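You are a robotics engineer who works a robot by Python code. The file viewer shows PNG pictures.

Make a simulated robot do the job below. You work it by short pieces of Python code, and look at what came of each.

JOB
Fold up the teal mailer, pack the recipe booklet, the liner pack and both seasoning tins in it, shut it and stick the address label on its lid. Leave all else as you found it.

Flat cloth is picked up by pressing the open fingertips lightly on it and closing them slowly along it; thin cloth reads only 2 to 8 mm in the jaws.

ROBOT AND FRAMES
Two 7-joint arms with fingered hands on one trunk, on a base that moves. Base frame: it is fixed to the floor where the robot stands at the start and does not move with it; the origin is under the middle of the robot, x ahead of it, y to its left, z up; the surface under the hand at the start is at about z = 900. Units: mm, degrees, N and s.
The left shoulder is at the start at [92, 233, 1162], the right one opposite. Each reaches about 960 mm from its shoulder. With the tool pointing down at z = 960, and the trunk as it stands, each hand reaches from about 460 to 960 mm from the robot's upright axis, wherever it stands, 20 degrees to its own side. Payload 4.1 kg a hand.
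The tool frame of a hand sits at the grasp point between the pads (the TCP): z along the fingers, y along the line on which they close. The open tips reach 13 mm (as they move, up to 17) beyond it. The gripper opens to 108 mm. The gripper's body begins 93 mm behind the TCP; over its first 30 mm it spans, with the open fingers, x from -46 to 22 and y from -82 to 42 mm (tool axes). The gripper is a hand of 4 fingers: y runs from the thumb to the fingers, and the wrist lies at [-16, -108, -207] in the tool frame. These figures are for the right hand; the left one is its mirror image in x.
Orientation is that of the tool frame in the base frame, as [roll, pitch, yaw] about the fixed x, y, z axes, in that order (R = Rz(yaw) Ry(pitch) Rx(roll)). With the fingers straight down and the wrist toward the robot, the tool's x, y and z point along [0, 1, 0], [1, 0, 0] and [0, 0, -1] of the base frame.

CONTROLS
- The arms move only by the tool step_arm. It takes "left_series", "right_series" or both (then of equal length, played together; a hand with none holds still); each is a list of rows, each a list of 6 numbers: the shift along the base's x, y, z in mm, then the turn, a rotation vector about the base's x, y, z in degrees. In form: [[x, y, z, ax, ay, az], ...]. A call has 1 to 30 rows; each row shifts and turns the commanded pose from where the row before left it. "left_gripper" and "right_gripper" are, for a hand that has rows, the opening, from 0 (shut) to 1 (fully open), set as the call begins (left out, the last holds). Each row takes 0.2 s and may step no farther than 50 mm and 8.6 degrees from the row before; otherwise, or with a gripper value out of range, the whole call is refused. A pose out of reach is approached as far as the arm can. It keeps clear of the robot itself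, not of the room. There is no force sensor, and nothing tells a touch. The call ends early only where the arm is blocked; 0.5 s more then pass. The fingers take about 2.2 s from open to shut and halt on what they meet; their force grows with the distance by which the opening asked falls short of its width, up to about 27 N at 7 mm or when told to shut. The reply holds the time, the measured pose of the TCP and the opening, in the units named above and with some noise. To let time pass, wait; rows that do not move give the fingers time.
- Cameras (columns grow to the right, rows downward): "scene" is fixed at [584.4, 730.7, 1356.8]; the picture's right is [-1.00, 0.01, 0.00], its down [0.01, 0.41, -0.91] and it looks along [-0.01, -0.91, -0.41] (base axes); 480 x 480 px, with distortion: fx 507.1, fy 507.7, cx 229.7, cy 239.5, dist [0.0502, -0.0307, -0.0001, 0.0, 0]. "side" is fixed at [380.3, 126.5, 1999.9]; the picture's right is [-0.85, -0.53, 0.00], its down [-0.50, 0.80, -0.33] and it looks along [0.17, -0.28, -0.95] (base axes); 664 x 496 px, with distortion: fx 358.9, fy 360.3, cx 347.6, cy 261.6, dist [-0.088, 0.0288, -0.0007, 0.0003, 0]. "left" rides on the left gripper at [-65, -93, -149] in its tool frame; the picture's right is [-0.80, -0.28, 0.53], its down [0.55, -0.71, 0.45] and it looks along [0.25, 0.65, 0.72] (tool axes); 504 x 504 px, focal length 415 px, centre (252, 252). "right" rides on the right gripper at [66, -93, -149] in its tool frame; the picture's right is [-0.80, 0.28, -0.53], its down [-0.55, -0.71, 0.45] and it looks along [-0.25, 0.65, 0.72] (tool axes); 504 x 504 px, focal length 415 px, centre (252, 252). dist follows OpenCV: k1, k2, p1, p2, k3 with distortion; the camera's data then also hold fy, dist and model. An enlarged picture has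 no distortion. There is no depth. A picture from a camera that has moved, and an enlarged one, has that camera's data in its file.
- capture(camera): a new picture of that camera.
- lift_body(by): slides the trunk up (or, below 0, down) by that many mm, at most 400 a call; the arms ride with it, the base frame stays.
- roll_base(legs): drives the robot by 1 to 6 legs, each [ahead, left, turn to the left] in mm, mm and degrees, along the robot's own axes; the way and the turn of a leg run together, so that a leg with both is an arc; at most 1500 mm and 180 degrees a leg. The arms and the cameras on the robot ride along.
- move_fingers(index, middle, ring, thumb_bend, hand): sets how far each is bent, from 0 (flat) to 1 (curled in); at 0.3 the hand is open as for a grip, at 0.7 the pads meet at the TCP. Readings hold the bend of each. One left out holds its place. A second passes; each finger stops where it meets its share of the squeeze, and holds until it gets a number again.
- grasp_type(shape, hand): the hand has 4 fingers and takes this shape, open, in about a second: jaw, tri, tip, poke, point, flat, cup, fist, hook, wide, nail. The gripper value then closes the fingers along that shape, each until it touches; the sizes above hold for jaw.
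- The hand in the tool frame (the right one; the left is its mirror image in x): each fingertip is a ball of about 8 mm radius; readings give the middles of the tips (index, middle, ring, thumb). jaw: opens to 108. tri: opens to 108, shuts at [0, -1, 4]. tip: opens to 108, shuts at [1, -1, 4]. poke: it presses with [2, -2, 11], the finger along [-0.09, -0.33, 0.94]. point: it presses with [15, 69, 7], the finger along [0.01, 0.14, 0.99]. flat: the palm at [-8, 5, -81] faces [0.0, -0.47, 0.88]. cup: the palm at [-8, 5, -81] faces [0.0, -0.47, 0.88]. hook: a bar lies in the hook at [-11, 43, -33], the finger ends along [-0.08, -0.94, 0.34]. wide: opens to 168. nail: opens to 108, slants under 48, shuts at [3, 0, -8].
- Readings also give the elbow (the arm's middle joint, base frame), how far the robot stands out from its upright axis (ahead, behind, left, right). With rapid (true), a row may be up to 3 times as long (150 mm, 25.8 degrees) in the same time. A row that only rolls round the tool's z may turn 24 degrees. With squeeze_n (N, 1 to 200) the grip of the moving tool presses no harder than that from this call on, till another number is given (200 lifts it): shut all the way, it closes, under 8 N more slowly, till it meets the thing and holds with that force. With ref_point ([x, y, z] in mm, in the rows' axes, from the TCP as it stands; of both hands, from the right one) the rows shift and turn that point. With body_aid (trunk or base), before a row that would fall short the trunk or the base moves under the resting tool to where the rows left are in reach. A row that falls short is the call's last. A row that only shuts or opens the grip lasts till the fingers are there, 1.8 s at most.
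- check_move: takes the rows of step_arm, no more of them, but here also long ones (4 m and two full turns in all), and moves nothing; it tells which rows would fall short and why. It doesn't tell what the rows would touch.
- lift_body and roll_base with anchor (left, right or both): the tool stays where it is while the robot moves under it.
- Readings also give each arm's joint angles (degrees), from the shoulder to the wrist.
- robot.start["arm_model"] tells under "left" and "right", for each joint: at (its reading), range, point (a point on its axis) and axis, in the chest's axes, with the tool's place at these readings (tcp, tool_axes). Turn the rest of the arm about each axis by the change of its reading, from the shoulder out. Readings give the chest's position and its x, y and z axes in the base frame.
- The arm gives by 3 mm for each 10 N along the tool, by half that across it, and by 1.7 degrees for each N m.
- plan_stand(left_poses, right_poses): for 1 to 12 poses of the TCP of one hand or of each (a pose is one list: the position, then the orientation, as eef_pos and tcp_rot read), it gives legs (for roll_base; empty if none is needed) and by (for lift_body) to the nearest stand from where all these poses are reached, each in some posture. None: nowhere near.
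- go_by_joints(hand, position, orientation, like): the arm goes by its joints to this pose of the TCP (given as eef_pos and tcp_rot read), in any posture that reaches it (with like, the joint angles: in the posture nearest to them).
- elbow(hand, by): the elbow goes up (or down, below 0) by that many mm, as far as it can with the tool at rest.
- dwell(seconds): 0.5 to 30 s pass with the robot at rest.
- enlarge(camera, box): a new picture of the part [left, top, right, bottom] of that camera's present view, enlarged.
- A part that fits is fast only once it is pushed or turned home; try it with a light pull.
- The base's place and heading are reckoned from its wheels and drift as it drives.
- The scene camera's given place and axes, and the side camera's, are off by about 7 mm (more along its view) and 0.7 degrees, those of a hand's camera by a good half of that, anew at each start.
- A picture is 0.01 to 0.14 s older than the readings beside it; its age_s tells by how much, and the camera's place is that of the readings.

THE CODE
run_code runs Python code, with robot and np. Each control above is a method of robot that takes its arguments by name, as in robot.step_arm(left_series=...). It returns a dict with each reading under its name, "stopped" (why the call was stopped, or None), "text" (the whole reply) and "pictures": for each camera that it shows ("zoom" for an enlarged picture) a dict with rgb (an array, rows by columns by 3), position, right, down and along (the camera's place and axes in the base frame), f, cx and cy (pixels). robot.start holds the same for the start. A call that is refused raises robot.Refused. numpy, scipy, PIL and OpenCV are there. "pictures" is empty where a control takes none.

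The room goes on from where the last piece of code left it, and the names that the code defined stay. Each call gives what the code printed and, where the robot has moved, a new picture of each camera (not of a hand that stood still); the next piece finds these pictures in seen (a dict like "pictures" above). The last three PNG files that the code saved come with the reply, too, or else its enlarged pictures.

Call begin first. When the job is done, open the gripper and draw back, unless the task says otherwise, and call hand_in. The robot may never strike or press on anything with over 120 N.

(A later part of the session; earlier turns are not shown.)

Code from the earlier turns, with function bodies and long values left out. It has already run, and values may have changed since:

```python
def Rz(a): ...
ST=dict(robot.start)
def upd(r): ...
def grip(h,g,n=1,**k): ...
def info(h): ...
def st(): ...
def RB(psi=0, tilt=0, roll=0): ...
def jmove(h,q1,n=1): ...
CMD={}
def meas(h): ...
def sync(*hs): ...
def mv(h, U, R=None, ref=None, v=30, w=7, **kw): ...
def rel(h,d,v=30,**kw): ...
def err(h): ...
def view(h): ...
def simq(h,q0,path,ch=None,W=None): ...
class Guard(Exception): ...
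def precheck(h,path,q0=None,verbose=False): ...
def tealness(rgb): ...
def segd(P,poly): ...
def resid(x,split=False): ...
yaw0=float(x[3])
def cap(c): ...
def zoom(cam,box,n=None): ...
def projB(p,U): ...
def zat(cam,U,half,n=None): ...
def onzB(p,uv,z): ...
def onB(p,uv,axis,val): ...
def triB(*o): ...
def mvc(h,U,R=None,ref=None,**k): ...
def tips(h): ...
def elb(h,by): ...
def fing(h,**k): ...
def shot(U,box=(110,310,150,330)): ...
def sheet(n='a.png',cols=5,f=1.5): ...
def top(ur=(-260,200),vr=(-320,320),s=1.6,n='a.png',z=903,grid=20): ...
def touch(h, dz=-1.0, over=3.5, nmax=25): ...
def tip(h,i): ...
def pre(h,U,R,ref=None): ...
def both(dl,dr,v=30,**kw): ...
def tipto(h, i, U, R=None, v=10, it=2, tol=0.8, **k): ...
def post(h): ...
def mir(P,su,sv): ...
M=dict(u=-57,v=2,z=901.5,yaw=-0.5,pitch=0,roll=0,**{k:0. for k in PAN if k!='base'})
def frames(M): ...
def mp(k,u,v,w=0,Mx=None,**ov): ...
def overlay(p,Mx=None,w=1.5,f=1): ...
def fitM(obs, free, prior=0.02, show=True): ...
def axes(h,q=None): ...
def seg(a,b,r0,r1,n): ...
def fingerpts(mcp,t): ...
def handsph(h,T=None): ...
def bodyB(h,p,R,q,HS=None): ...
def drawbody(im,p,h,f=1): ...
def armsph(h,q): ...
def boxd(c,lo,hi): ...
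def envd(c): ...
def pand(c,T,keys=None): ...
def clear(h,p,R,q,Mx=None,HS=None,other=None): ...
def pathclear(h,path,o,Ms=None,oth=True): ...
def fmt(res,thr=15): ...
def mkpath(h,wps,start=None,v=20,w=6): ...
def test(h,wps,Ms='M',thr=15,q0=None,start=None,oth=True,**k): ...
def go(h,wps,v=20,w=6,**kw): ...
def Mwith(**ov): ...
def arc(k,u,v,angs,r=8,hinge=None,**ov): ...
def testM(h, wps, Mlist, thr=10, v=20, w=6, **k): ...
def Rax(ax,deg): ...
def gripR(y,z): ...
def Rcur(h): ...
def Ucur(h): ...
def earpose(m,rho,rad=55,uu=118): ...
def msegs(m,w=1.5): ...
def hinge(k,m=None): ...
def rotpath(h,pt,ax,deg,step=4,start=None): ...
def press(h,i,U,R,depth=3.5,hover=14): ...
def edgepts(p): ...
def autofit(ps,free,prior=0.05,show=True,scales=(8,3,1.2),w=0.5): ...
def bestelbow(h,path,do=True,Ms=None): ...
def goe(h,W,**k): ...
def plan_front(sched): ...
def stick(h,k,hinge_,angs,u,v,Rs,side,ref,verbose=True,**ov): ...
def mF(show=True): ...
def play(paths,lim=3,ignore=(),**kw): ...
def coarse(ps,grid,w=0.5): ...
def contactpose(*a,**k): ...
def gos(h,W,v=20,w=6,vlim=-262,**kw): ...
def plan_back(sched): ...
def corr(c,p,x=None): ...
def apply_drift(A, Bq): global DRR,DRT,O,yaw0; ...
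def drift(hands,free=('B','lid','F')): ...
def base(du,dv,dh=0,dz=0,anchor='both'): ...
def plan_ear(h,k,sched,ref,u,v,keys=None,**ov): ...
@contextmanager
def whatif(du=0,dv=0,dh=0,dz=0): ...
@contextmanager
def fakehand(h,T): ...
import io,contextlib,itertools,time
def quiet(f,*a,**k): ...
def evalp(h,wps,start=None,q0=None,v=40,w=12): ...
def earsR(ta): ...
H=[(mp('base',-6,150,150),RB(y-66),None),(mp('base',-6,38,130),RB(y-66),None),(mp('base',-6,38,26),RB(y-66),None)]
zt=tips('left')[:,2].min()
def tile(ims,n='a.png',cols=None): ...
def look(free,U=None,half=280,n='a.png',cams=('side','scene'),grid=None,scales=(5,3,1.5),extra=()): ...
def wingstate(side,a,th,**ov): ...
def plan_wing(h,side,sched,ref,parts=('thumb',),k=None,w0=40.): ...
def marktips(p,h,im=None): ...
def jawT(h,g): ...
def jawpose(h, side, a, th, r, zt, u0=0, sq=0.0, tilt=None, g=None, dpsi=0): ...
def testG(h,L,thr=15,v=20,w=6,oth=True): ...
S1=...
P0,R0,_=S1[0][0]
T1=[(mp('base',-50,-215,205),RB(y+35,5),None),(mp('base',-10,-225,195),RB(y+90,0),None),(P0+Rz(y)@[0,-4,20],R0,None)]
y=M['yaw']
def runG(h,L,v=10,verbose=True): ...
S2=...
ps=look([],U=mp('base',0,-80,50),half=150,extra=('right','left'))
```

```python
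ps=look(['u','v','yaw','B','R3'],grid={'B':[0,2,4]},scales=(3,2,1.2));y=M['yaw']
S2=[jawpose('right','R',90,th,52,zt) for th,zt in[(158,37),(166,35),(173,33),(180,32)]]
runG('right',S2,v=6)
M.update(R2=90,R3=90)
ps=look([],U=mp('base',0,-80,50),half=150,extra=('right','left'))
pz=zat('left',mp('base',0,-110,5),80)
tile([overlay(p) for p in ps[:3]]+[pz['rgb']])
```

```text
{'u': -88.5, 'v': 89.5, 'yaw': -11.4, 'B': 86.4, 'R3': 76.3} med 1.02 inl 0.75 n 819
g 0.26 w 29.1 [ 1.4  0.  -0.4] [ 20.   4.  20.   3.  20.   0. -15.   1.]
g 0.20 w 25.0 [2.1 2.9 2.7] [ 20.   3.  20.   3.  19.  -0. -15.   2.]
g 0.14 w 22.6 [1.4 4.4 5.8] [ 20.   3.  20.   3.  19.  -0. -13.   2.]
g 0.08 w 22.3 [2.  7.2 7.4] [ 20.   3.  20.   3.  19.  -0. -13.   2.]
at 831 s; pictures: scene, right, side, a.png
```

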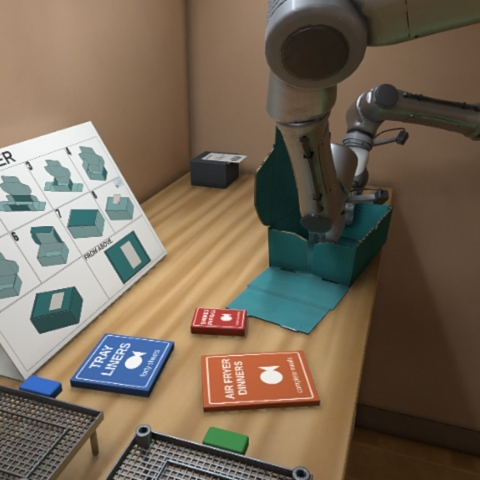

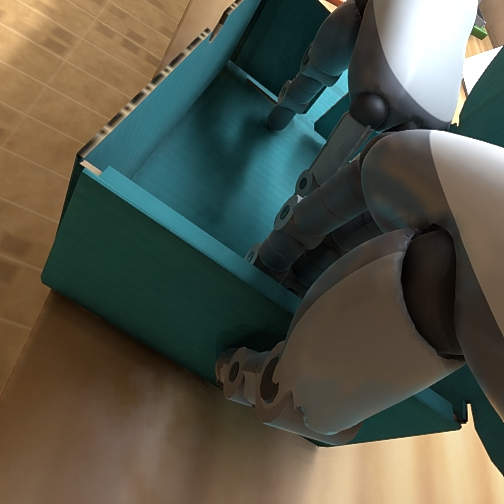

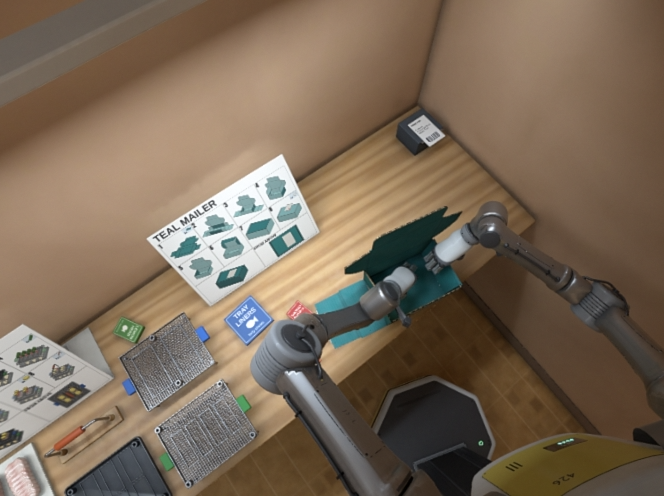

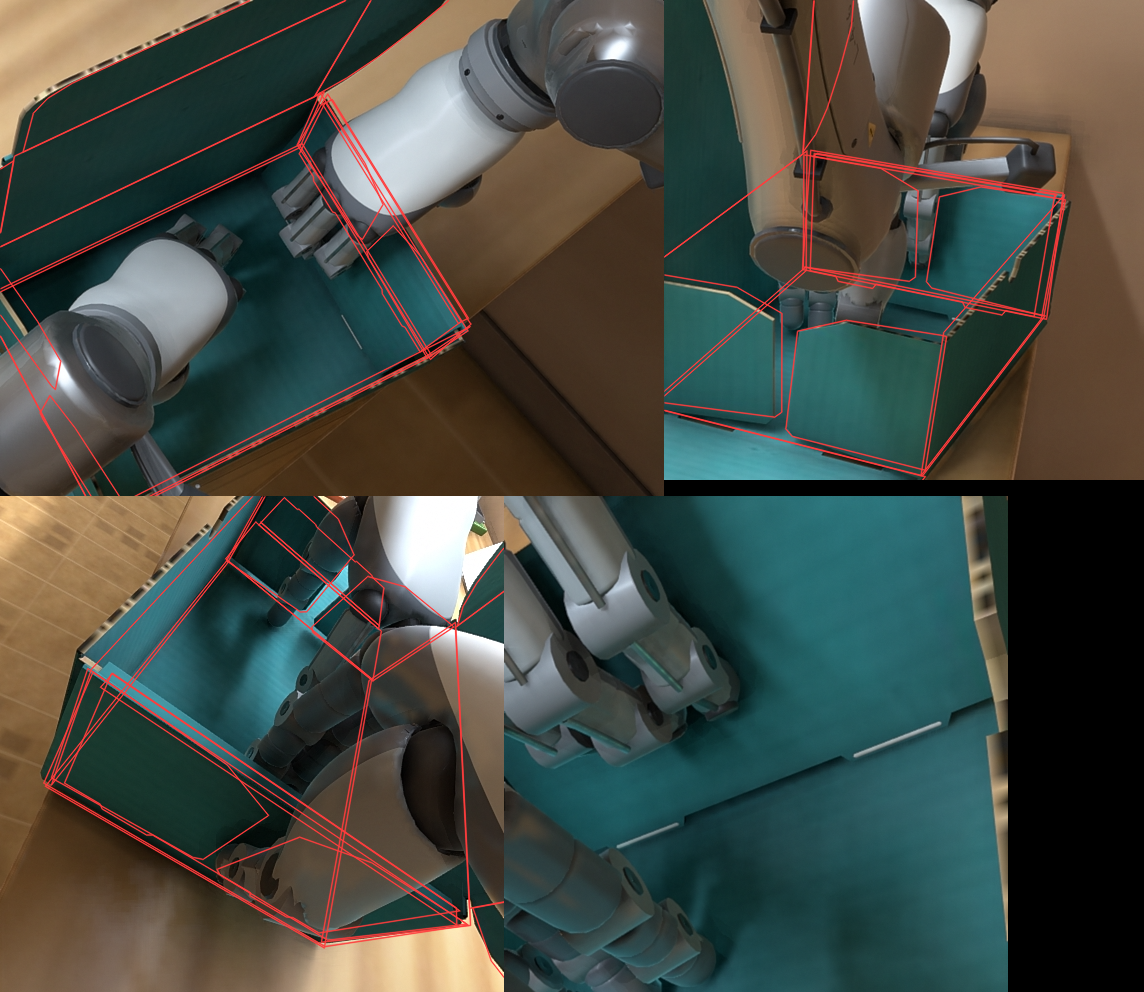

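```python
e=err('right')[0];print(e)
rel('right',[e[0],e[1]*0.7,e[2]+1],v=4);print(err('right'));info('right')
pz1=zat('left',mp('base',0,-110,5),80)
rel('right',[0,0,3],v=3);grip('right',0.0,n=3);print(err('right'));info('right')
pz2=zat('left',mp('base',0,-110,5),80)
tile([pz1['rgb'],pz2['rgb']])
```

```text
[2.  7.2 7.4]
(array([ 2.3,  2.3, -1.2]), array([ 0.2,  0.1, -0.2]))
right [310.5, -330.8, 944.4] [-178.7, -0.1, 148.0] w 21.7 jaw [0.63, 0.63, 0.64, 0.63] [[8.3, 17.8, 2.7], [-10.1, 18.8, 2.4], [-27.4, 18.1, -0.9], [0.4, -15.1, 1.5]]
(array([ 3. ,  1.6, -0.8]), array([-0.1,  0.1, -0.3]))
right [310.9, -331.7, 947.8] [-178.4, -0.1, 147.9] w 19.1 jaw [0.65, 0.65, 0.66, 0.64] [[9.1, 15.7, 3.6], [-8.4, 16.1, 1.8], [-26.7, 16.3, -2.2], [0.6, -14.5, 1.6]]
at 837 s; pictures: scene, right, side, a.png
```

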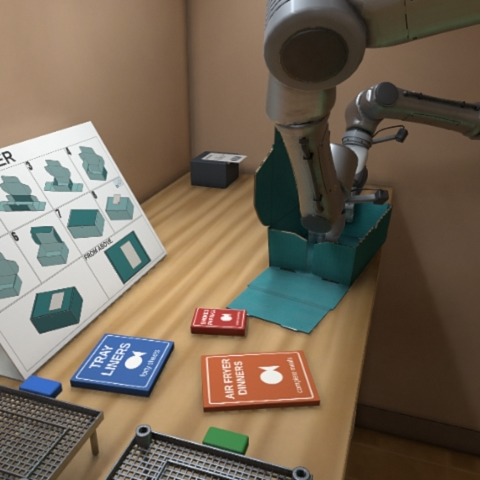

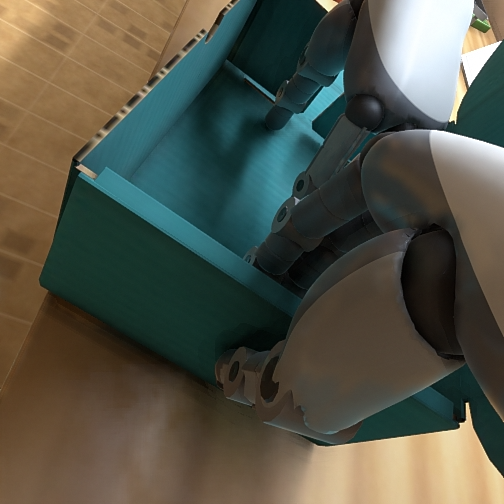

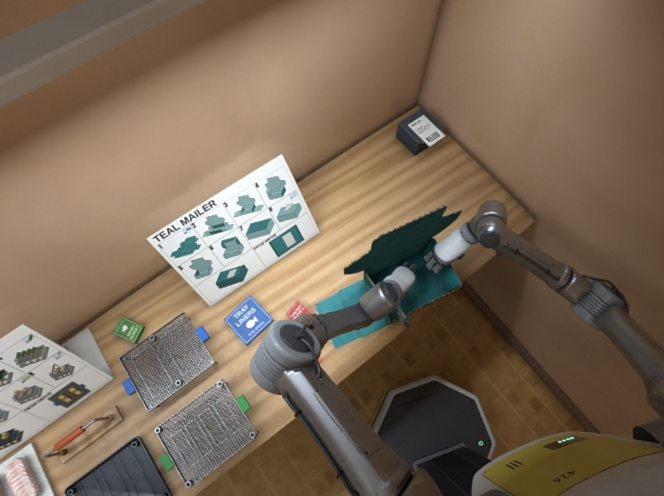

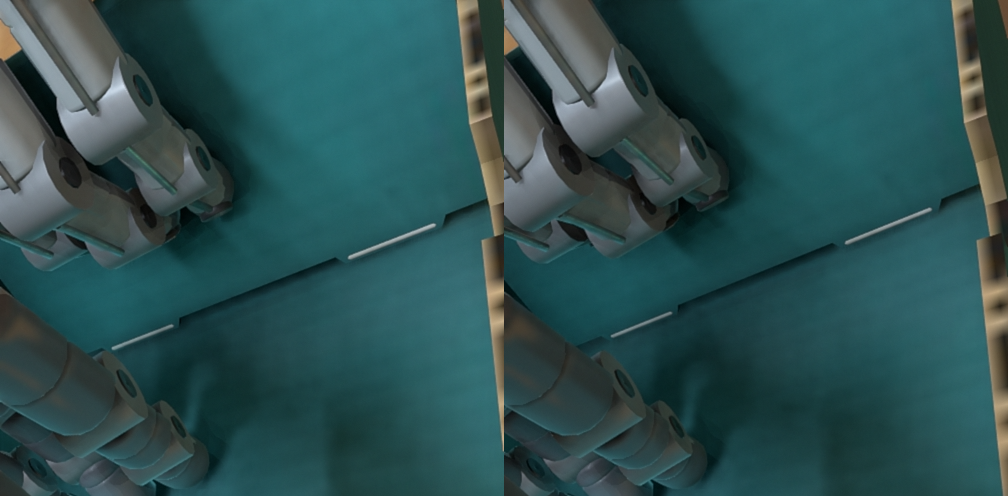

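```python
ims=[]
for i in range(3):
    th=tips('right')[3]
    ax=Rz(y)@np.array([1,0,0.])   # +rotation raises the +v side
    play({'right':rotpath('right',th,ax,4,step=2)});grip('right',0.0,n=3)
    print(ST['right_grip_width'],err('right'),np.round(tips('right'),1)[[1,3]])
    ims.append(zat('left',mp('base',0,-110,5),80)['rgb'])
    if ST['right_grip_width']<12: break
tile(ims)
```

```text
16.8 (array([ 3. ,  0.3, -0.4]), array([ 0. ,  0.1, -0.4])) [[ -95.3   -5.4  947.1]
 [-110.5  -30.3  947.3]]
10.9 (array([ 2.5, -1.9, -2.3]), array([-0.3,  0.5, -0.4])) [[ -95.7  -10.9  946.1]
 [-110.2  -29.   945.1]]
at 842 s; pictures: scene, right, side, a.png
```

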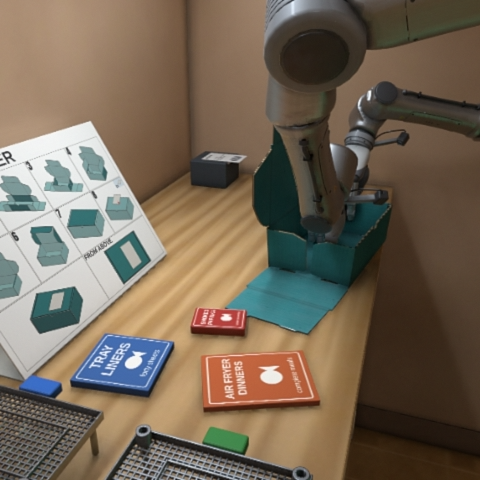

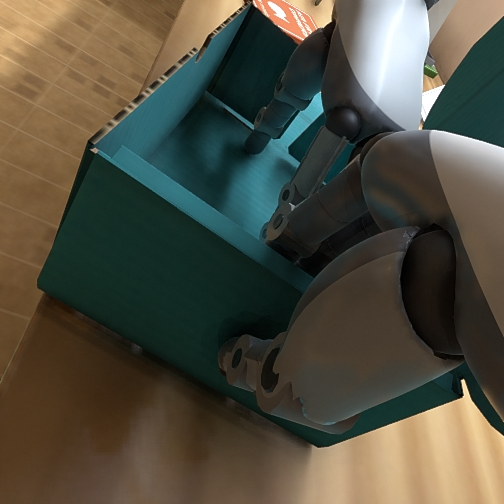

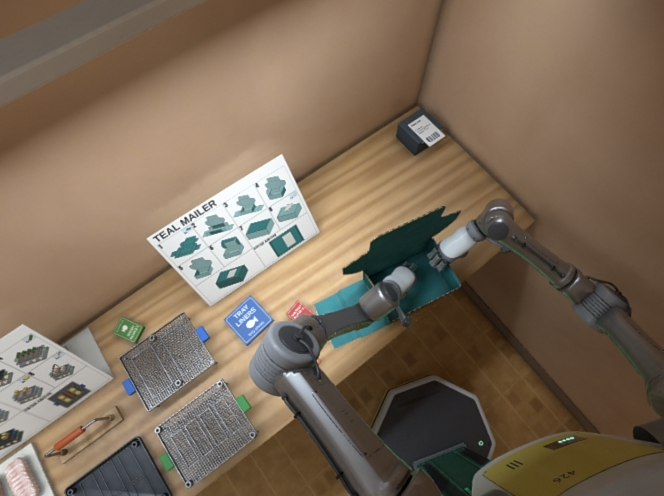

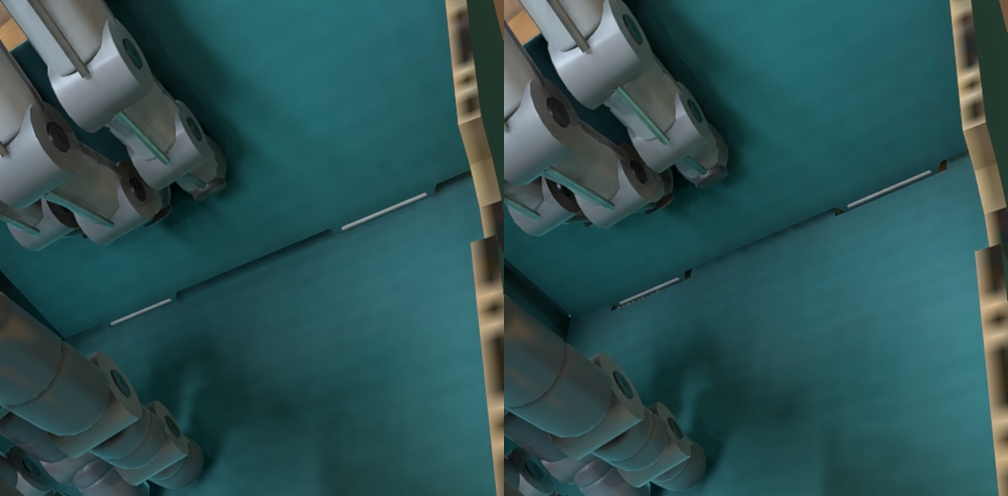

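```python
th=tips('right')[3];ax=Rz(y)@np.array([1,0,0.])
rel('right',[0,0,-5],v=3);print(ST['right_grip_width'],err('right'))
play({'right':rotpath('right',th,ax,-6,step=2)});grip('right',0.0,n=3);print(ST['right_grip_width'],err('right'))
ims=[zat('left',mp('base',0,-110,5),80)['rgb']]
rel('right',[0,0,-2],v=3);print(ST['right_grip_width'],err('right'))
ims.append(zat('left',mp('base',0,-110,5),80)['rgb'])
grip('right',0.22,n=4);print(ST['right_grip_width'],err('right'))
grip('right',0.45,n=4)
ims.append(zat('left',mp('base',0,-110,5),80)['rgb'])
tile(ims)
```

```text
10.8 (array([ 1.7, -0.6,  0.2]), array([-0.3,  0.3, -0.5]))
10.5 (array([ 0.6, -0.3,  0.4]), array([ 0.3, -0.1, -0.4]))
10.0 (array([ 1.3, -0.4,  1.4]), array([ 0.4, -0.1, -0.4]))
24.2 (array([ 0.9,  1.1, -1.7]), array([ 0.3, -0.2, -0.7]))
at 850 s; pictures: scene, right, side, a.png
```

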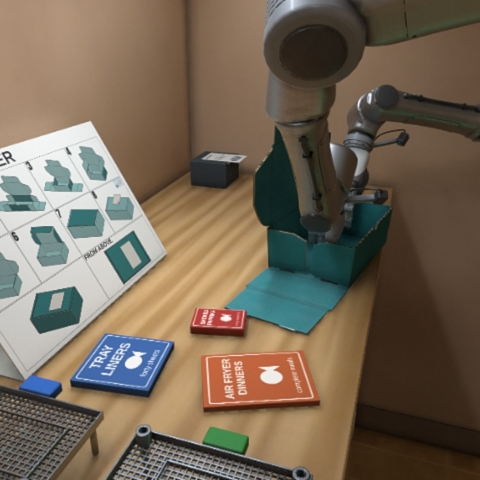

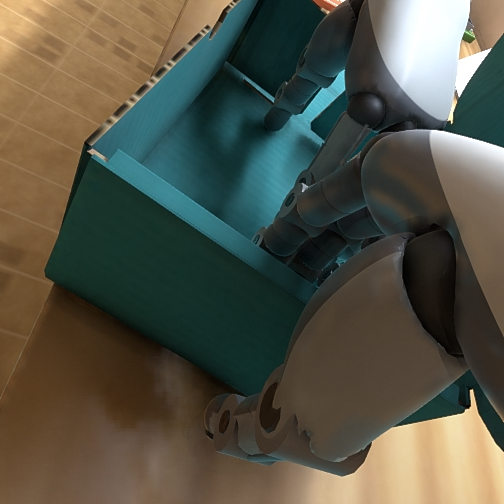

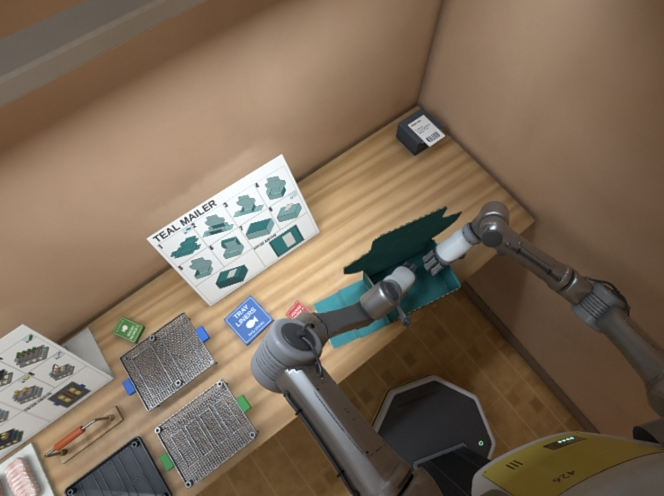

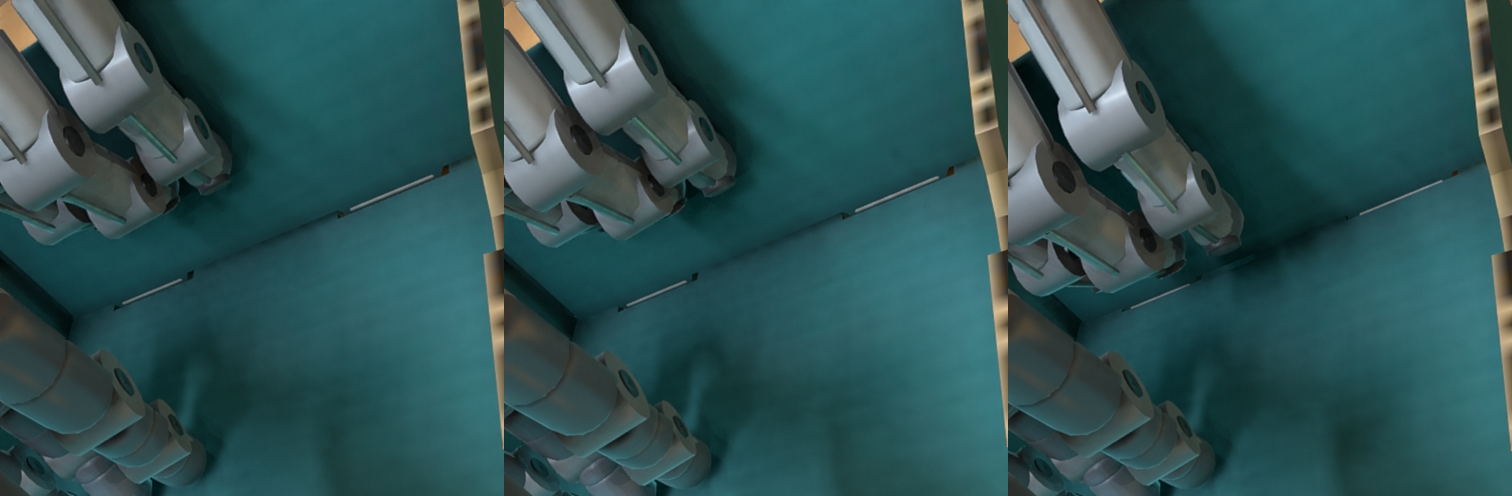

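```python
rel('left',[0,0,20],v=8);sync('left');rel('left',[0,0,110],v=25)
go('left',[(np.array([-110,330,1080.]),RB(-50,0),None)],v=30)
M.update(R1=90,R2=90,R3=90)
ps=look(['u','v','yaw','B','lid','F'],extra=('left','right'),grid={'v':[0,3,6]})
st()
```

```text
{'u': -89.4, 'v': 94.6, 'yaw': -12.1, 'B': 84.7, 'lid': 5.9, 'F': 87.7} med 0.91 inl 0.72 n 1539
left B [-109.4  332.7 1081.3] [-179.8, -0.1, 19.3] q [86.7, 78.3, -130.7, 135.2, 0.2, -34.0, 97.2] elbB [-178.8  697.1 1500. ]
right B [-107.   -17.9  941. ] [179.2, 0.0, 147.5] q [34.7, 25.4, -33.8, 87.6, 72.1, -80.2, -57.1] elbB [-461.1 -179.  1141.8]
t 855.1 stopped None robot [-85.6, 128.8, -40.1] chest [-85.0, 124.7, 1411.8] out [684.0, 289.0, 637.0, 445.0]
at 855 s; pictures: scene, left, side, a.png
```

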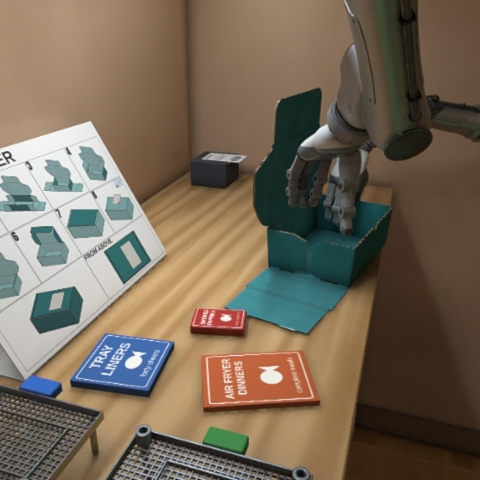

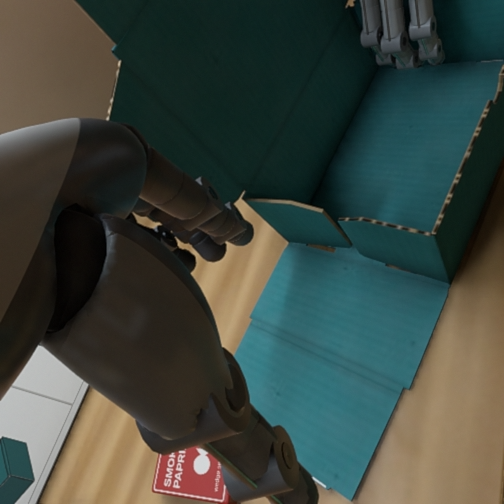

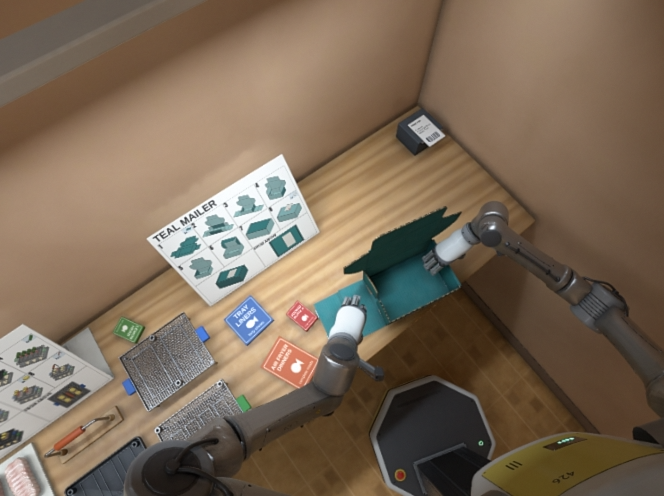

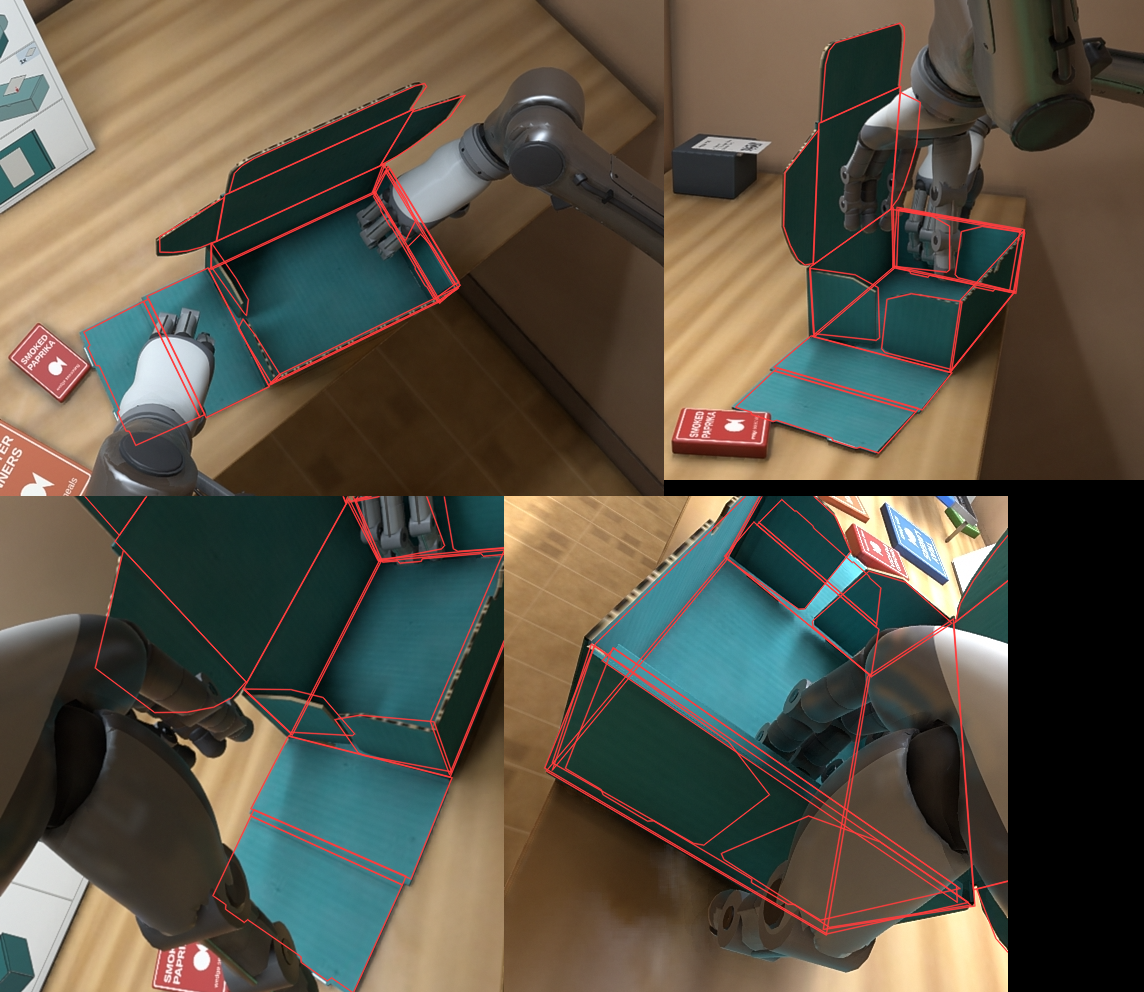

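```python
y=M['yaw'];sync('right')
mv('right',mp('base',0,-116,42),RB(y+90,0),v=8);grip('right',0.0,n=6);print(ST['right_grip_width'],err('right'))
def movebox(h,targets,v=10,w=3):
    # carry the box in the plane: targets = [(u,v,yaw),...]
    U0=Ucur(h);R0=Rz(-yaw0)@CMD[h][1];loc=Rz(-M['yaw'])@(U0-[M['u'],M['v'],0]);Rl=Rz(-M['yaw'])@R0
    W=[(Rz(a)@loc+[u,v_,0],Rz(a)@Rl,None) for u,v_,a in targets]
    ok=go(h,W,v=v,w=w);M.update(u=targets[-1][0],v=targets[-1][1],yaw=targets[-1][2]);return ok
movebox('right',[(-92,88,-8),(-98,88,0),(-105,90,8)],v=6,w=2)
print(err('right'))
ps=look(['u','v','yaw','B','lid'],extra=('left',),grid={'yaw':[-9,-6,-3,0],'u':[-10,-5,0,5,10,15]})
```

```text
5.5 (array([-2.5,  0.1,  0.9]), array([-0.3,  0.1,  0.3]))
(array([-2. , -0.3,  0.6]), array([-0.2,  0.2,  0.2]))
{'u': -103.4, 'v': 89.8, 'yaw': 6.7, 'B': 84.5, 'lid': 6.0} med 0.84 inl 0.84 n 896
at 862 s; pictures: scene, right, side, a.png
```

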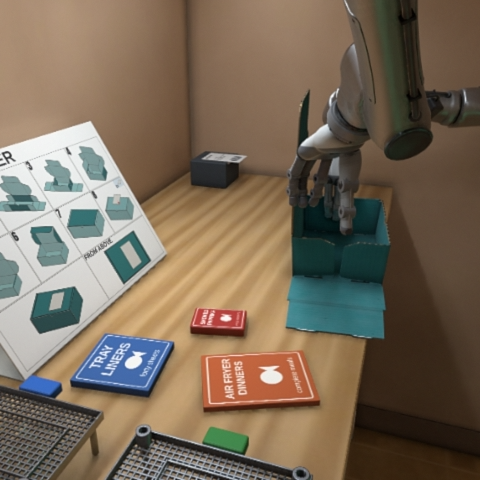

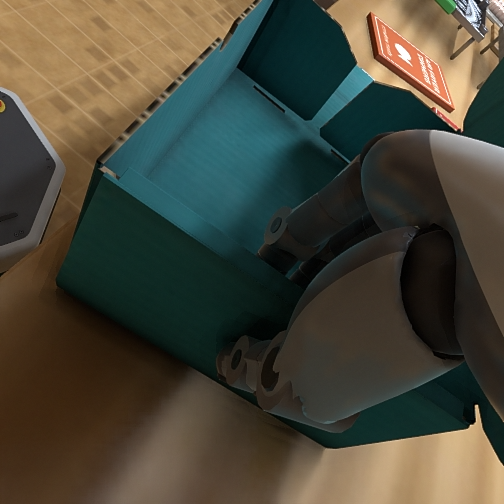

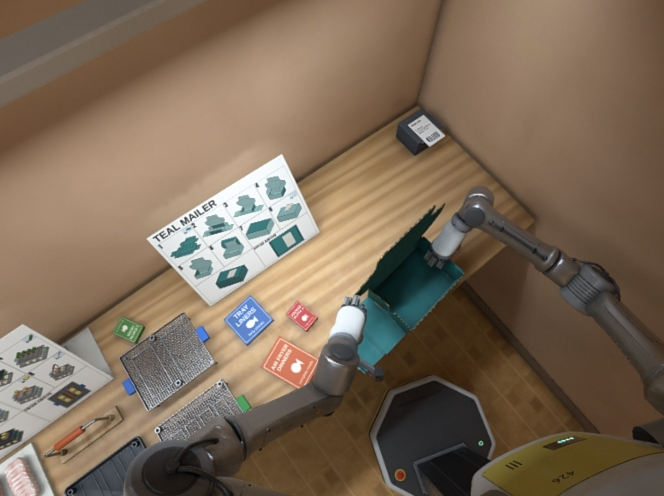

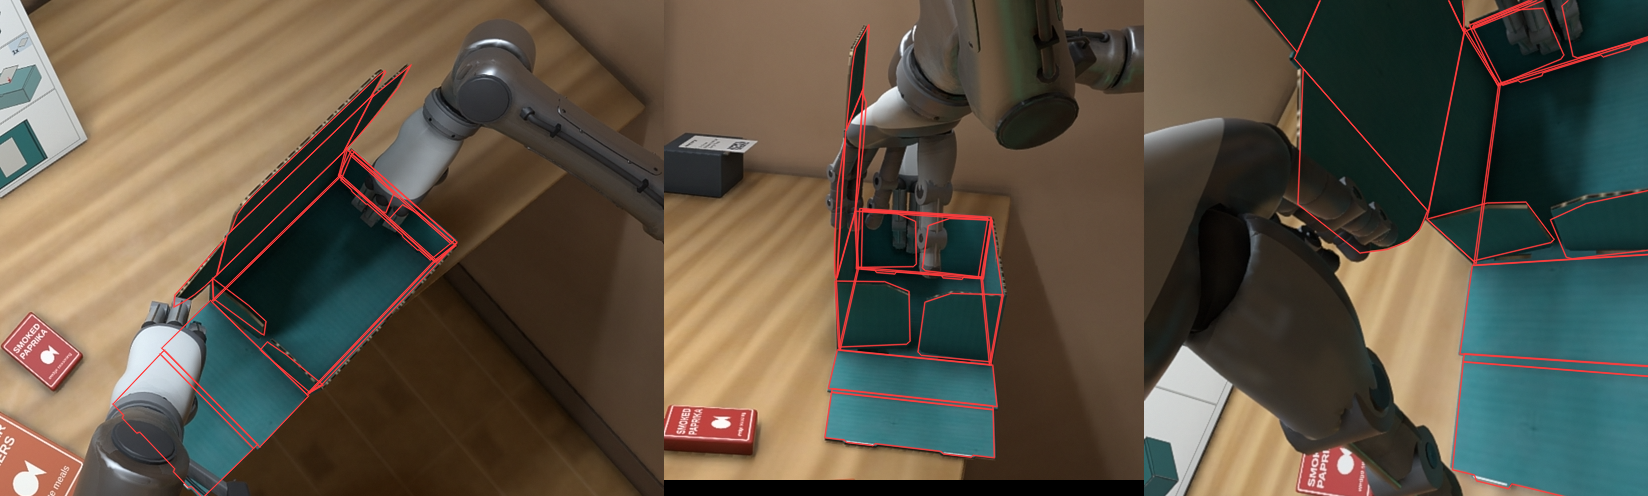

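```python
go('left',[(np.array([-170,400,1070.]),RB(-20,10),None)],v=25)
movebox('right',[(M['u']-6,M['v'],M['yaw']+0.5)],v=5)
grip('right',0.45,n=5);sync('right');rel('right',[0,0,75],v=20);grip('right',1.0,n=1)
ps=look(['u','v','yaw','B','lid'],extra=('left',));y=M['yaw']
H=[(mp('base',-6,-35,125),RB(y+66,1.5),None),(mp('base',-6,-35,26),RB(y+66,1.5),None)]
upd(robot.dwell(seconds=0.6));test('right',H,thr=20)
go('right',H,v=22);sync('right');zt=tips('right')[:,2].min();rel('right',[0,0,-(zt-911)-7],v=6);print(tips('right'),err('right'))
post('left');fing('left',index=0,middle=0,ring=0);upd(robot.dwell(seconds=1.5));info('left');st()
```

```text
Traceback (most recent call last):
  File "code170", line 1, in <module>
    go('left',[(np.array([-170,400,1070.]),RB(-20,10),None)],v=25)
    ~~^^^^^^^^^^^^^^^^^^^^^^^^^^^^^^^^^^^^^^^^^^^^^^^^^^^^^^^^^^^^
  File "code50", line 2, in go
    def go(h,wps,v=20,w=6,**kw): return play({h:mkpath(h,wps,v=v,w=w)},**kw)
                                        ~~~~^^^^^^^^^^^^^^^^^^^^^^^^^^^^^^^^
  File "code99", line 6, in play
    raise Guard('%s marg %.1f err %.1f vmin %.0f q %s'%(h,m,E,vmin,min(o,key=lambda t:qmarg(h,t[0]))[0]))
Guard: left marg 1.1 err 16.6 vmin 409 q [  85.2   76.7 -144.4  142.9  -20.4  -60.   125.1]
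at 862 s; pictures: none, as the robot has not moved
```

```python
go('left',[(np.array([-100,400,1070.]),RB(-50,0),None)],v=25)
movebox('right',[(M['u']-6,M['v'],M['yaw']+0.5)],v=5)
grip('right',0.45,n=5);sync('right');rel('right',[0,0,80],v=20);grip('right',1.0,n=1)
post('left');fing('left',index=0,middle=0,ring=0);upd(robot.dwell(seconds=1.5));info('left');st()
ps=look(['u','v','yaw','B','lid'],extra=('left',));y=M['yaw']
l3=tip('left',3)
def wingLsched():
    return [(0,0,-65,274,0,22),(8,7,-65,274,0,22),(20,17,-65,274,0,22),(33,22,-65,274,0,22),(48,24,-65,274,0,22),(63,26,-65,274,0,22),(77,28,-65,274,0,22),(89,32,-65,274,0,23),(90,50,-63,274,0,26),(90,70,-60,274,0,30),(90,92,-58,274,0,32)]
wps,ms=plan_wing('left','L',wingLsched(),l3,w0=20.)
P0,R0,_=wps[0]
A=[(P0+[-45,0,130],R0,l3),(P0+[-40,0,-7],R0,l3),(P0+[0,0,-7],R0,l3)]
H=[(mp('base',-6,-35,125),RB(y+66,1.5),None),(mp('base',-6,-35,10),RB(y+66,1.5),None)]
for du,dv,dh in((-60,0,0),(-90,0,0),(-90,-40,0),(-70,-30,10),(-100,0,15)):
    with contextlib.redirect_stdout(io.StringIO()), whatif(du,dv,dh,0):
        m,E,env,o=evalp('left',A+wps,v=25,w=8);m2,E2,env2,o2=evalp('right',H)
    print((du,dv,dh),'L marg %.0f err %.0f env %.0f'%(m,E,env),np.round(o[-1][0]),'q4max %.0f'%max(q[3] for q,e,b in o),'| R %.0f %.0f %.0f'%(m2,E2,env2),np.round(o2[-1][2][3]),np.round(o2[-1][0]))
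```

```text
left [465.8, 58.7, 1072.3] [-179.8, -0.1, 19.3] w 122.8 fingers [0.0, 0.11, 0.15, 0.33] [[-13.1, 103.6, -26.1], [12.1, 98.1, -9.8], [32.9, 85.4, -14.3], [2.3, -32.0, -9.4]]
left [465.7, 58.7, 1072.3] [-179.8, -0.1, 19.3] w 122.7 fingers [0.0, 0.0, 0.0, 0.19] [[-13.1, 103.6, -26.1], [11.3, 113.8, -21.0], [34.8, 105.3, -25.9], [2.3, -32.0, -9.4]]
left B [ -98.3  402.8 1072.3] [-179.8, -0.1, 19.3] q [80.2, 88.8, -127.9, 132.5, -1.8, -24.8, 89.8] elbB [-230.   748.2 1494.9]
right B [ -97.2  -23.9 1023.3] [-179.6, -0.4, 168.3] q [45.8, 27.0, -34.3, 84.6, 84.0, -94.9, -69.0] elbB [-403.2 -186.3 1197.1]
t 880.5 stopped None robot [-85.6, 128.8, -40.1] chest [-83.8, 125.3, 1413.1] out [738.0, 289.0, 672.0, 438.0]
{'u': -98.6, 'v': 91.1, 'yaw': 2.6, 'B': 86.7, 'lid': 3.2} med 0.94 inl 0.79 n 1067
0 0 [-175.9  361.9  892. ] thumb-L3 -10
8 7 [-175.9  361.2  921.9] thumb-L3 -10
20 17 [-175.3  348.9  964.3] thumb-L3 -9
33 22 [-174.3  327.2  998.7] thumb-L3 -10
48 24 [-172.9  296.1 1027.4] thumb-L3 -10
63 26 [-171.2  258.6 1046.5] thumb-L3 -10
77 28 [-169.5  219.8 1054.4] thumb-L3 -10
89 32 [-167.8  183.4 1052.1] thumb-L3 -11
90 50 [-164.9  163.8 1042.1] thumb-L3 -13
90 70 [-161.3  148.7 1026.5] thumb-L3 -15
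90 92 [-158.8  138.4 1004.4] thumb-L3 -17
(-60, 0, 0) L marg 2 err 0 env 40 [  60.   25. -105.  106.   -1. -112.  129.] q4max 137 | R 27 0 40 [-467. -113. 1146.] [ 40.  15. -39.  73.  66. -68. -51.]
(-90, 0, 0) L marg 7 err 0 env 40 [  61.   27. -104.  103.   -1. -107.  129.] q4max 134 | R 28 0 40 [-467.  -97. 1166.] [ 45.  13. -39.  64.  69. -67. -55.]
(-90, -40, 0) L marg 7 err 0 env 40 [  57.   32. -103.  108.   -6. -107.  127.] q4max 135 | R 29 0 40 [-464. -119. 1161.] [ 45.  10. -41.  65.  66. -66. -51.]
(-70, -30, 10) L marg 10 err 0 env 40 [  61.   20. -105.  101.   -5. -104.  124.] q4max 132 | R 28 0 40 [-460. -148. 1129.] [ 33.  23. -35.  83.  63. -68. -43.]
(-100, 0, 15) L marg 18 err 0 env 40 [  66.   11. -106.   90.   -0.  -96.  124.] q4max 125 | R 28 0 40 [-464. -130. 1141.] [ 32.  28. -30.  80.  67. -67. -47.]
at 880 s; pictures: scene, right, left, side, a.png
```

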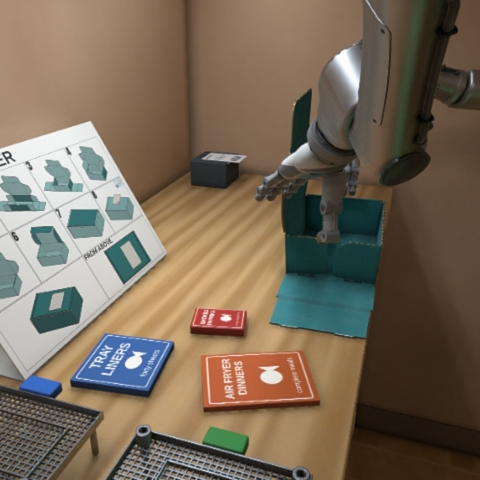

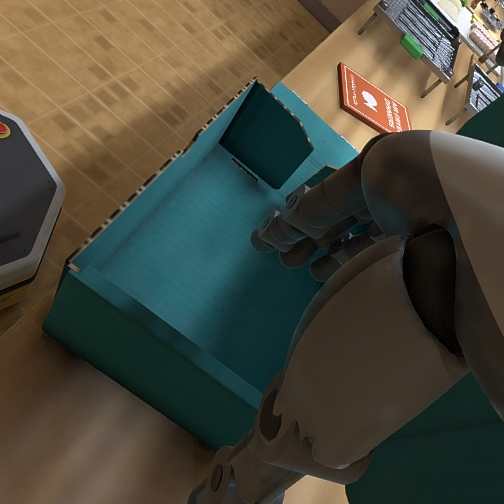

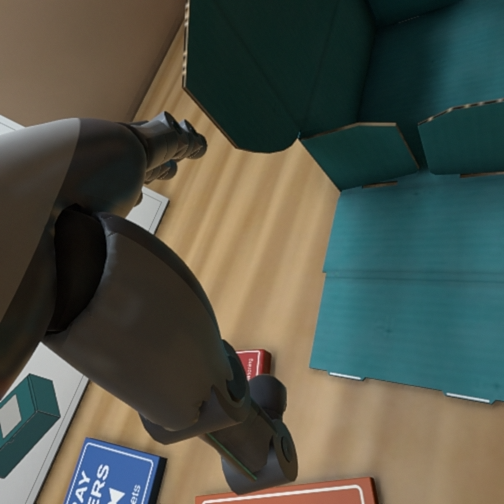

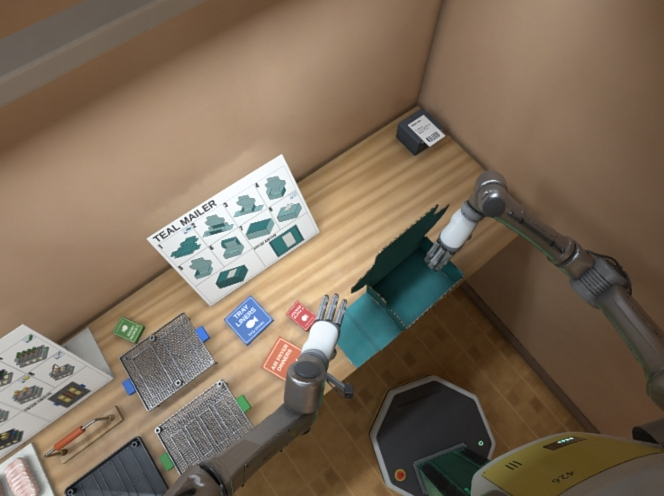

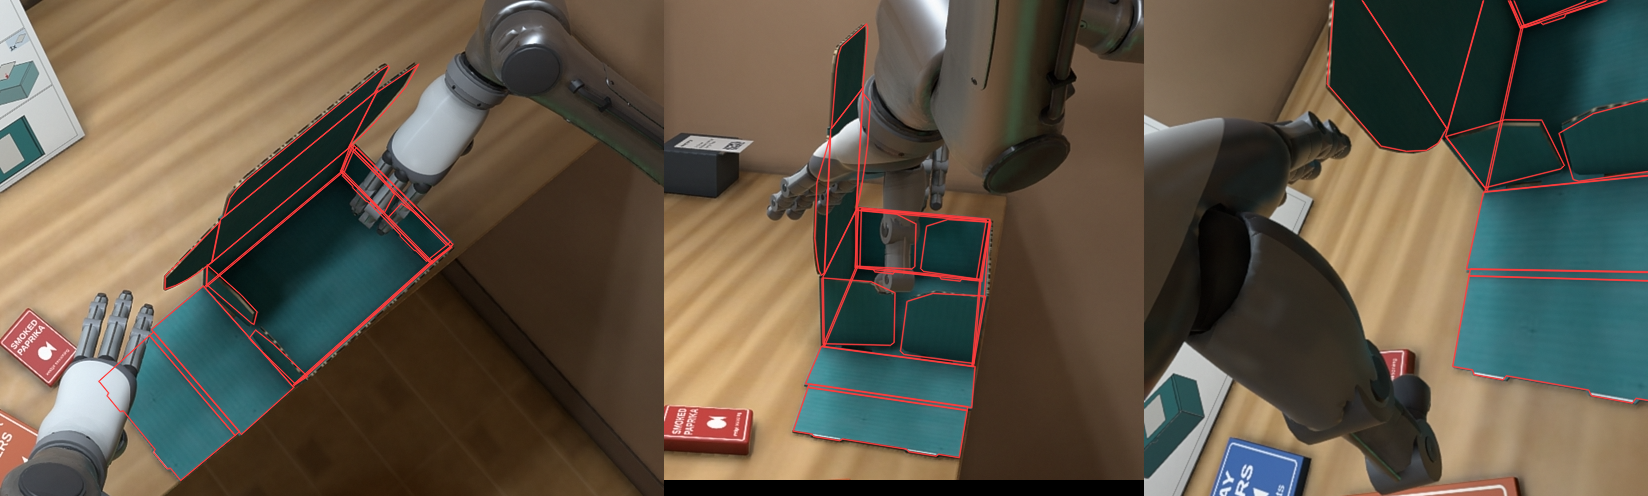

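```python
base(-100,0,15,0);st()
hp=[cap('left'),cap('right')]
A_,B_=drift(hp,free=('B','lid'));print(A_,B_)
apply_drift(A_,B_)
hp=[cap('left'),cap('right')]
tile([overlay(p) for p in hp])
```

```text
robot [-741.   273.3    0. ] -4.145321184994032 1411.4
left B [ -99.   401.9 1071.9] [179.8, 0.1, 19.9] q [92.0, 60.1, -127.5, 107.9, 19.1, -10.1, 82.0] elbB [-319.5  706.3 1495.9]
right B [ -95.8  -24.4 1021.7] [-179.4, -0.4, 168.9] q [45.1, 36.1, -26.9, 73.5, 86.0, -93.6, -74.3] elbB [-408.  -168.8 1224.4]
t 883.4 stopped None robot [-181.8, 162.0, -24.6] chest [-176.6, 158.1, 1411.4] out [762.0, 289.0, 551.0, 497.0]
{'u': -99.3, 'v': 90.2, 'yaw': 2.3, 'B': 83.9, 'lid': 6.8} med 0.55 inl 0.83 n 792
{'u': -100.2, 'v': 91.1, 'yaw': 2.3} med 1.15 inl 0.70 n 566
[-99.32986703160789, 90.20545654998047, 2.333559737424248] [-100.23293586092913, 91.09674905686087, 2.2593518883579216]
at 883 s; pictures: scene, side, a.png
```

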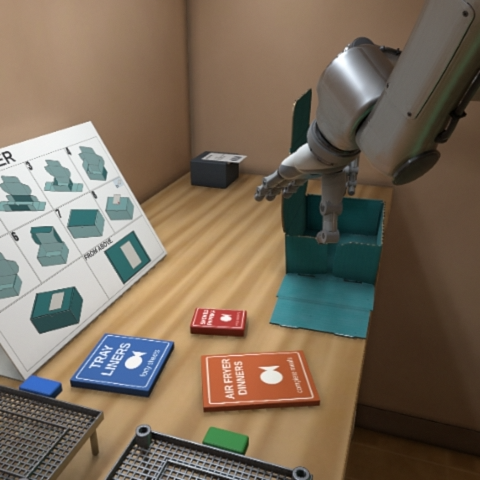

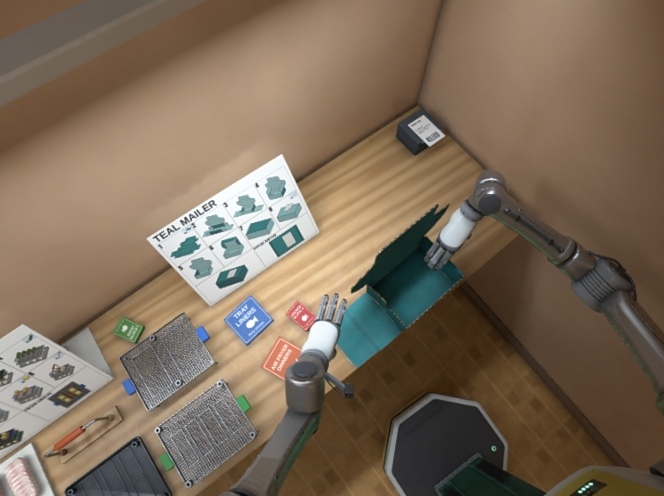

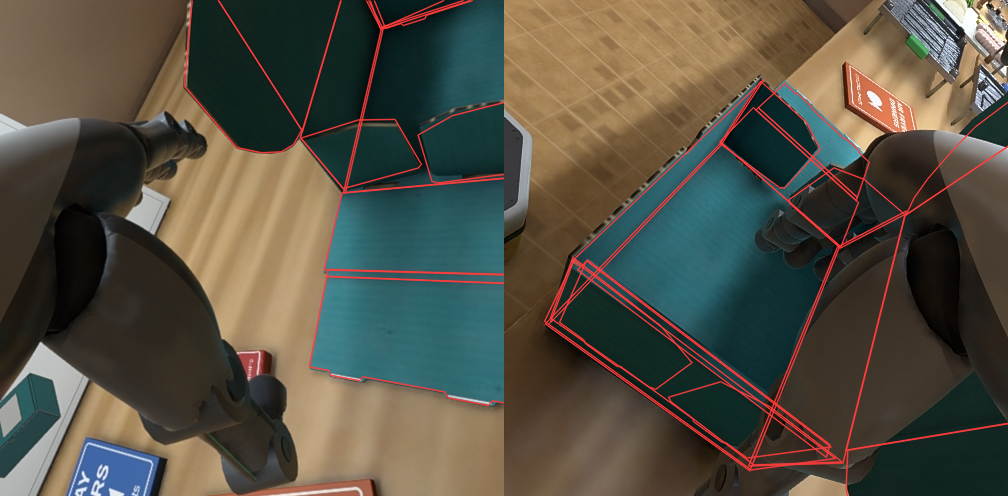

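```python
y=M['yaw'];sync()
go('left',[(np.array([-150,420,1060.]),RB(-25,10),None)],v=25)
go('right',[(mp('base',-4,-116,120),RB(y+90,0),None)],v=20,right_gripper=0.45);upd(robot.dwell(seconds=0.6))
go('right',[(mp('base',-4,-116,42),RB(y+90,0),None)],v=15);grip('right',0.0,n=6);info('right')
ps=look(['u','v','yaw'],grid={'yaw':[-3,0,3]})
movebox('right',[(-104,90,6),(-108,90,9)],v=6,w=2)
ps=look(['u','v','yaw'],grid={'yaw':[-6,-3,0],'u':[-5,0,5,10]});info('right')
print(mp('L3',-65,274))
```

```text
right [315.5, -339.4, 945.9] [179.8, 0.0, 161.8] w 4.9 jaw [0.71, 0.71, 0.71, 0.63] [[8.8, 5.4, 4.1], [-9.8, 6.0, 2.5], [-26.6, 5.6, 0.3], [0.0, -14.4, 2.0]]
{'u': -98.7, 'v': 88.3, 'yaw': 1.9} med 0.64 inl 0.87 n 794
{'u': -99.3, 'v': 89.6, 'yaw': 4.4} med 0.62 inl 0.86 n 672
right [319.6, -339.2, 944.7] [179.6, -0.3, 168.7] w 4.2 jaw [0.71, 0.71, 0.71, 0.63] [[8.0, 6.2, 4.4], [-9.9, 5.6, 2.2], [-28.4, 3.6, 0.0], [0.0, -14.4, 2.0]]
[-185.2  357.8  901.5]
at 893 s; pictures: scene, right, left, side, a.png
```

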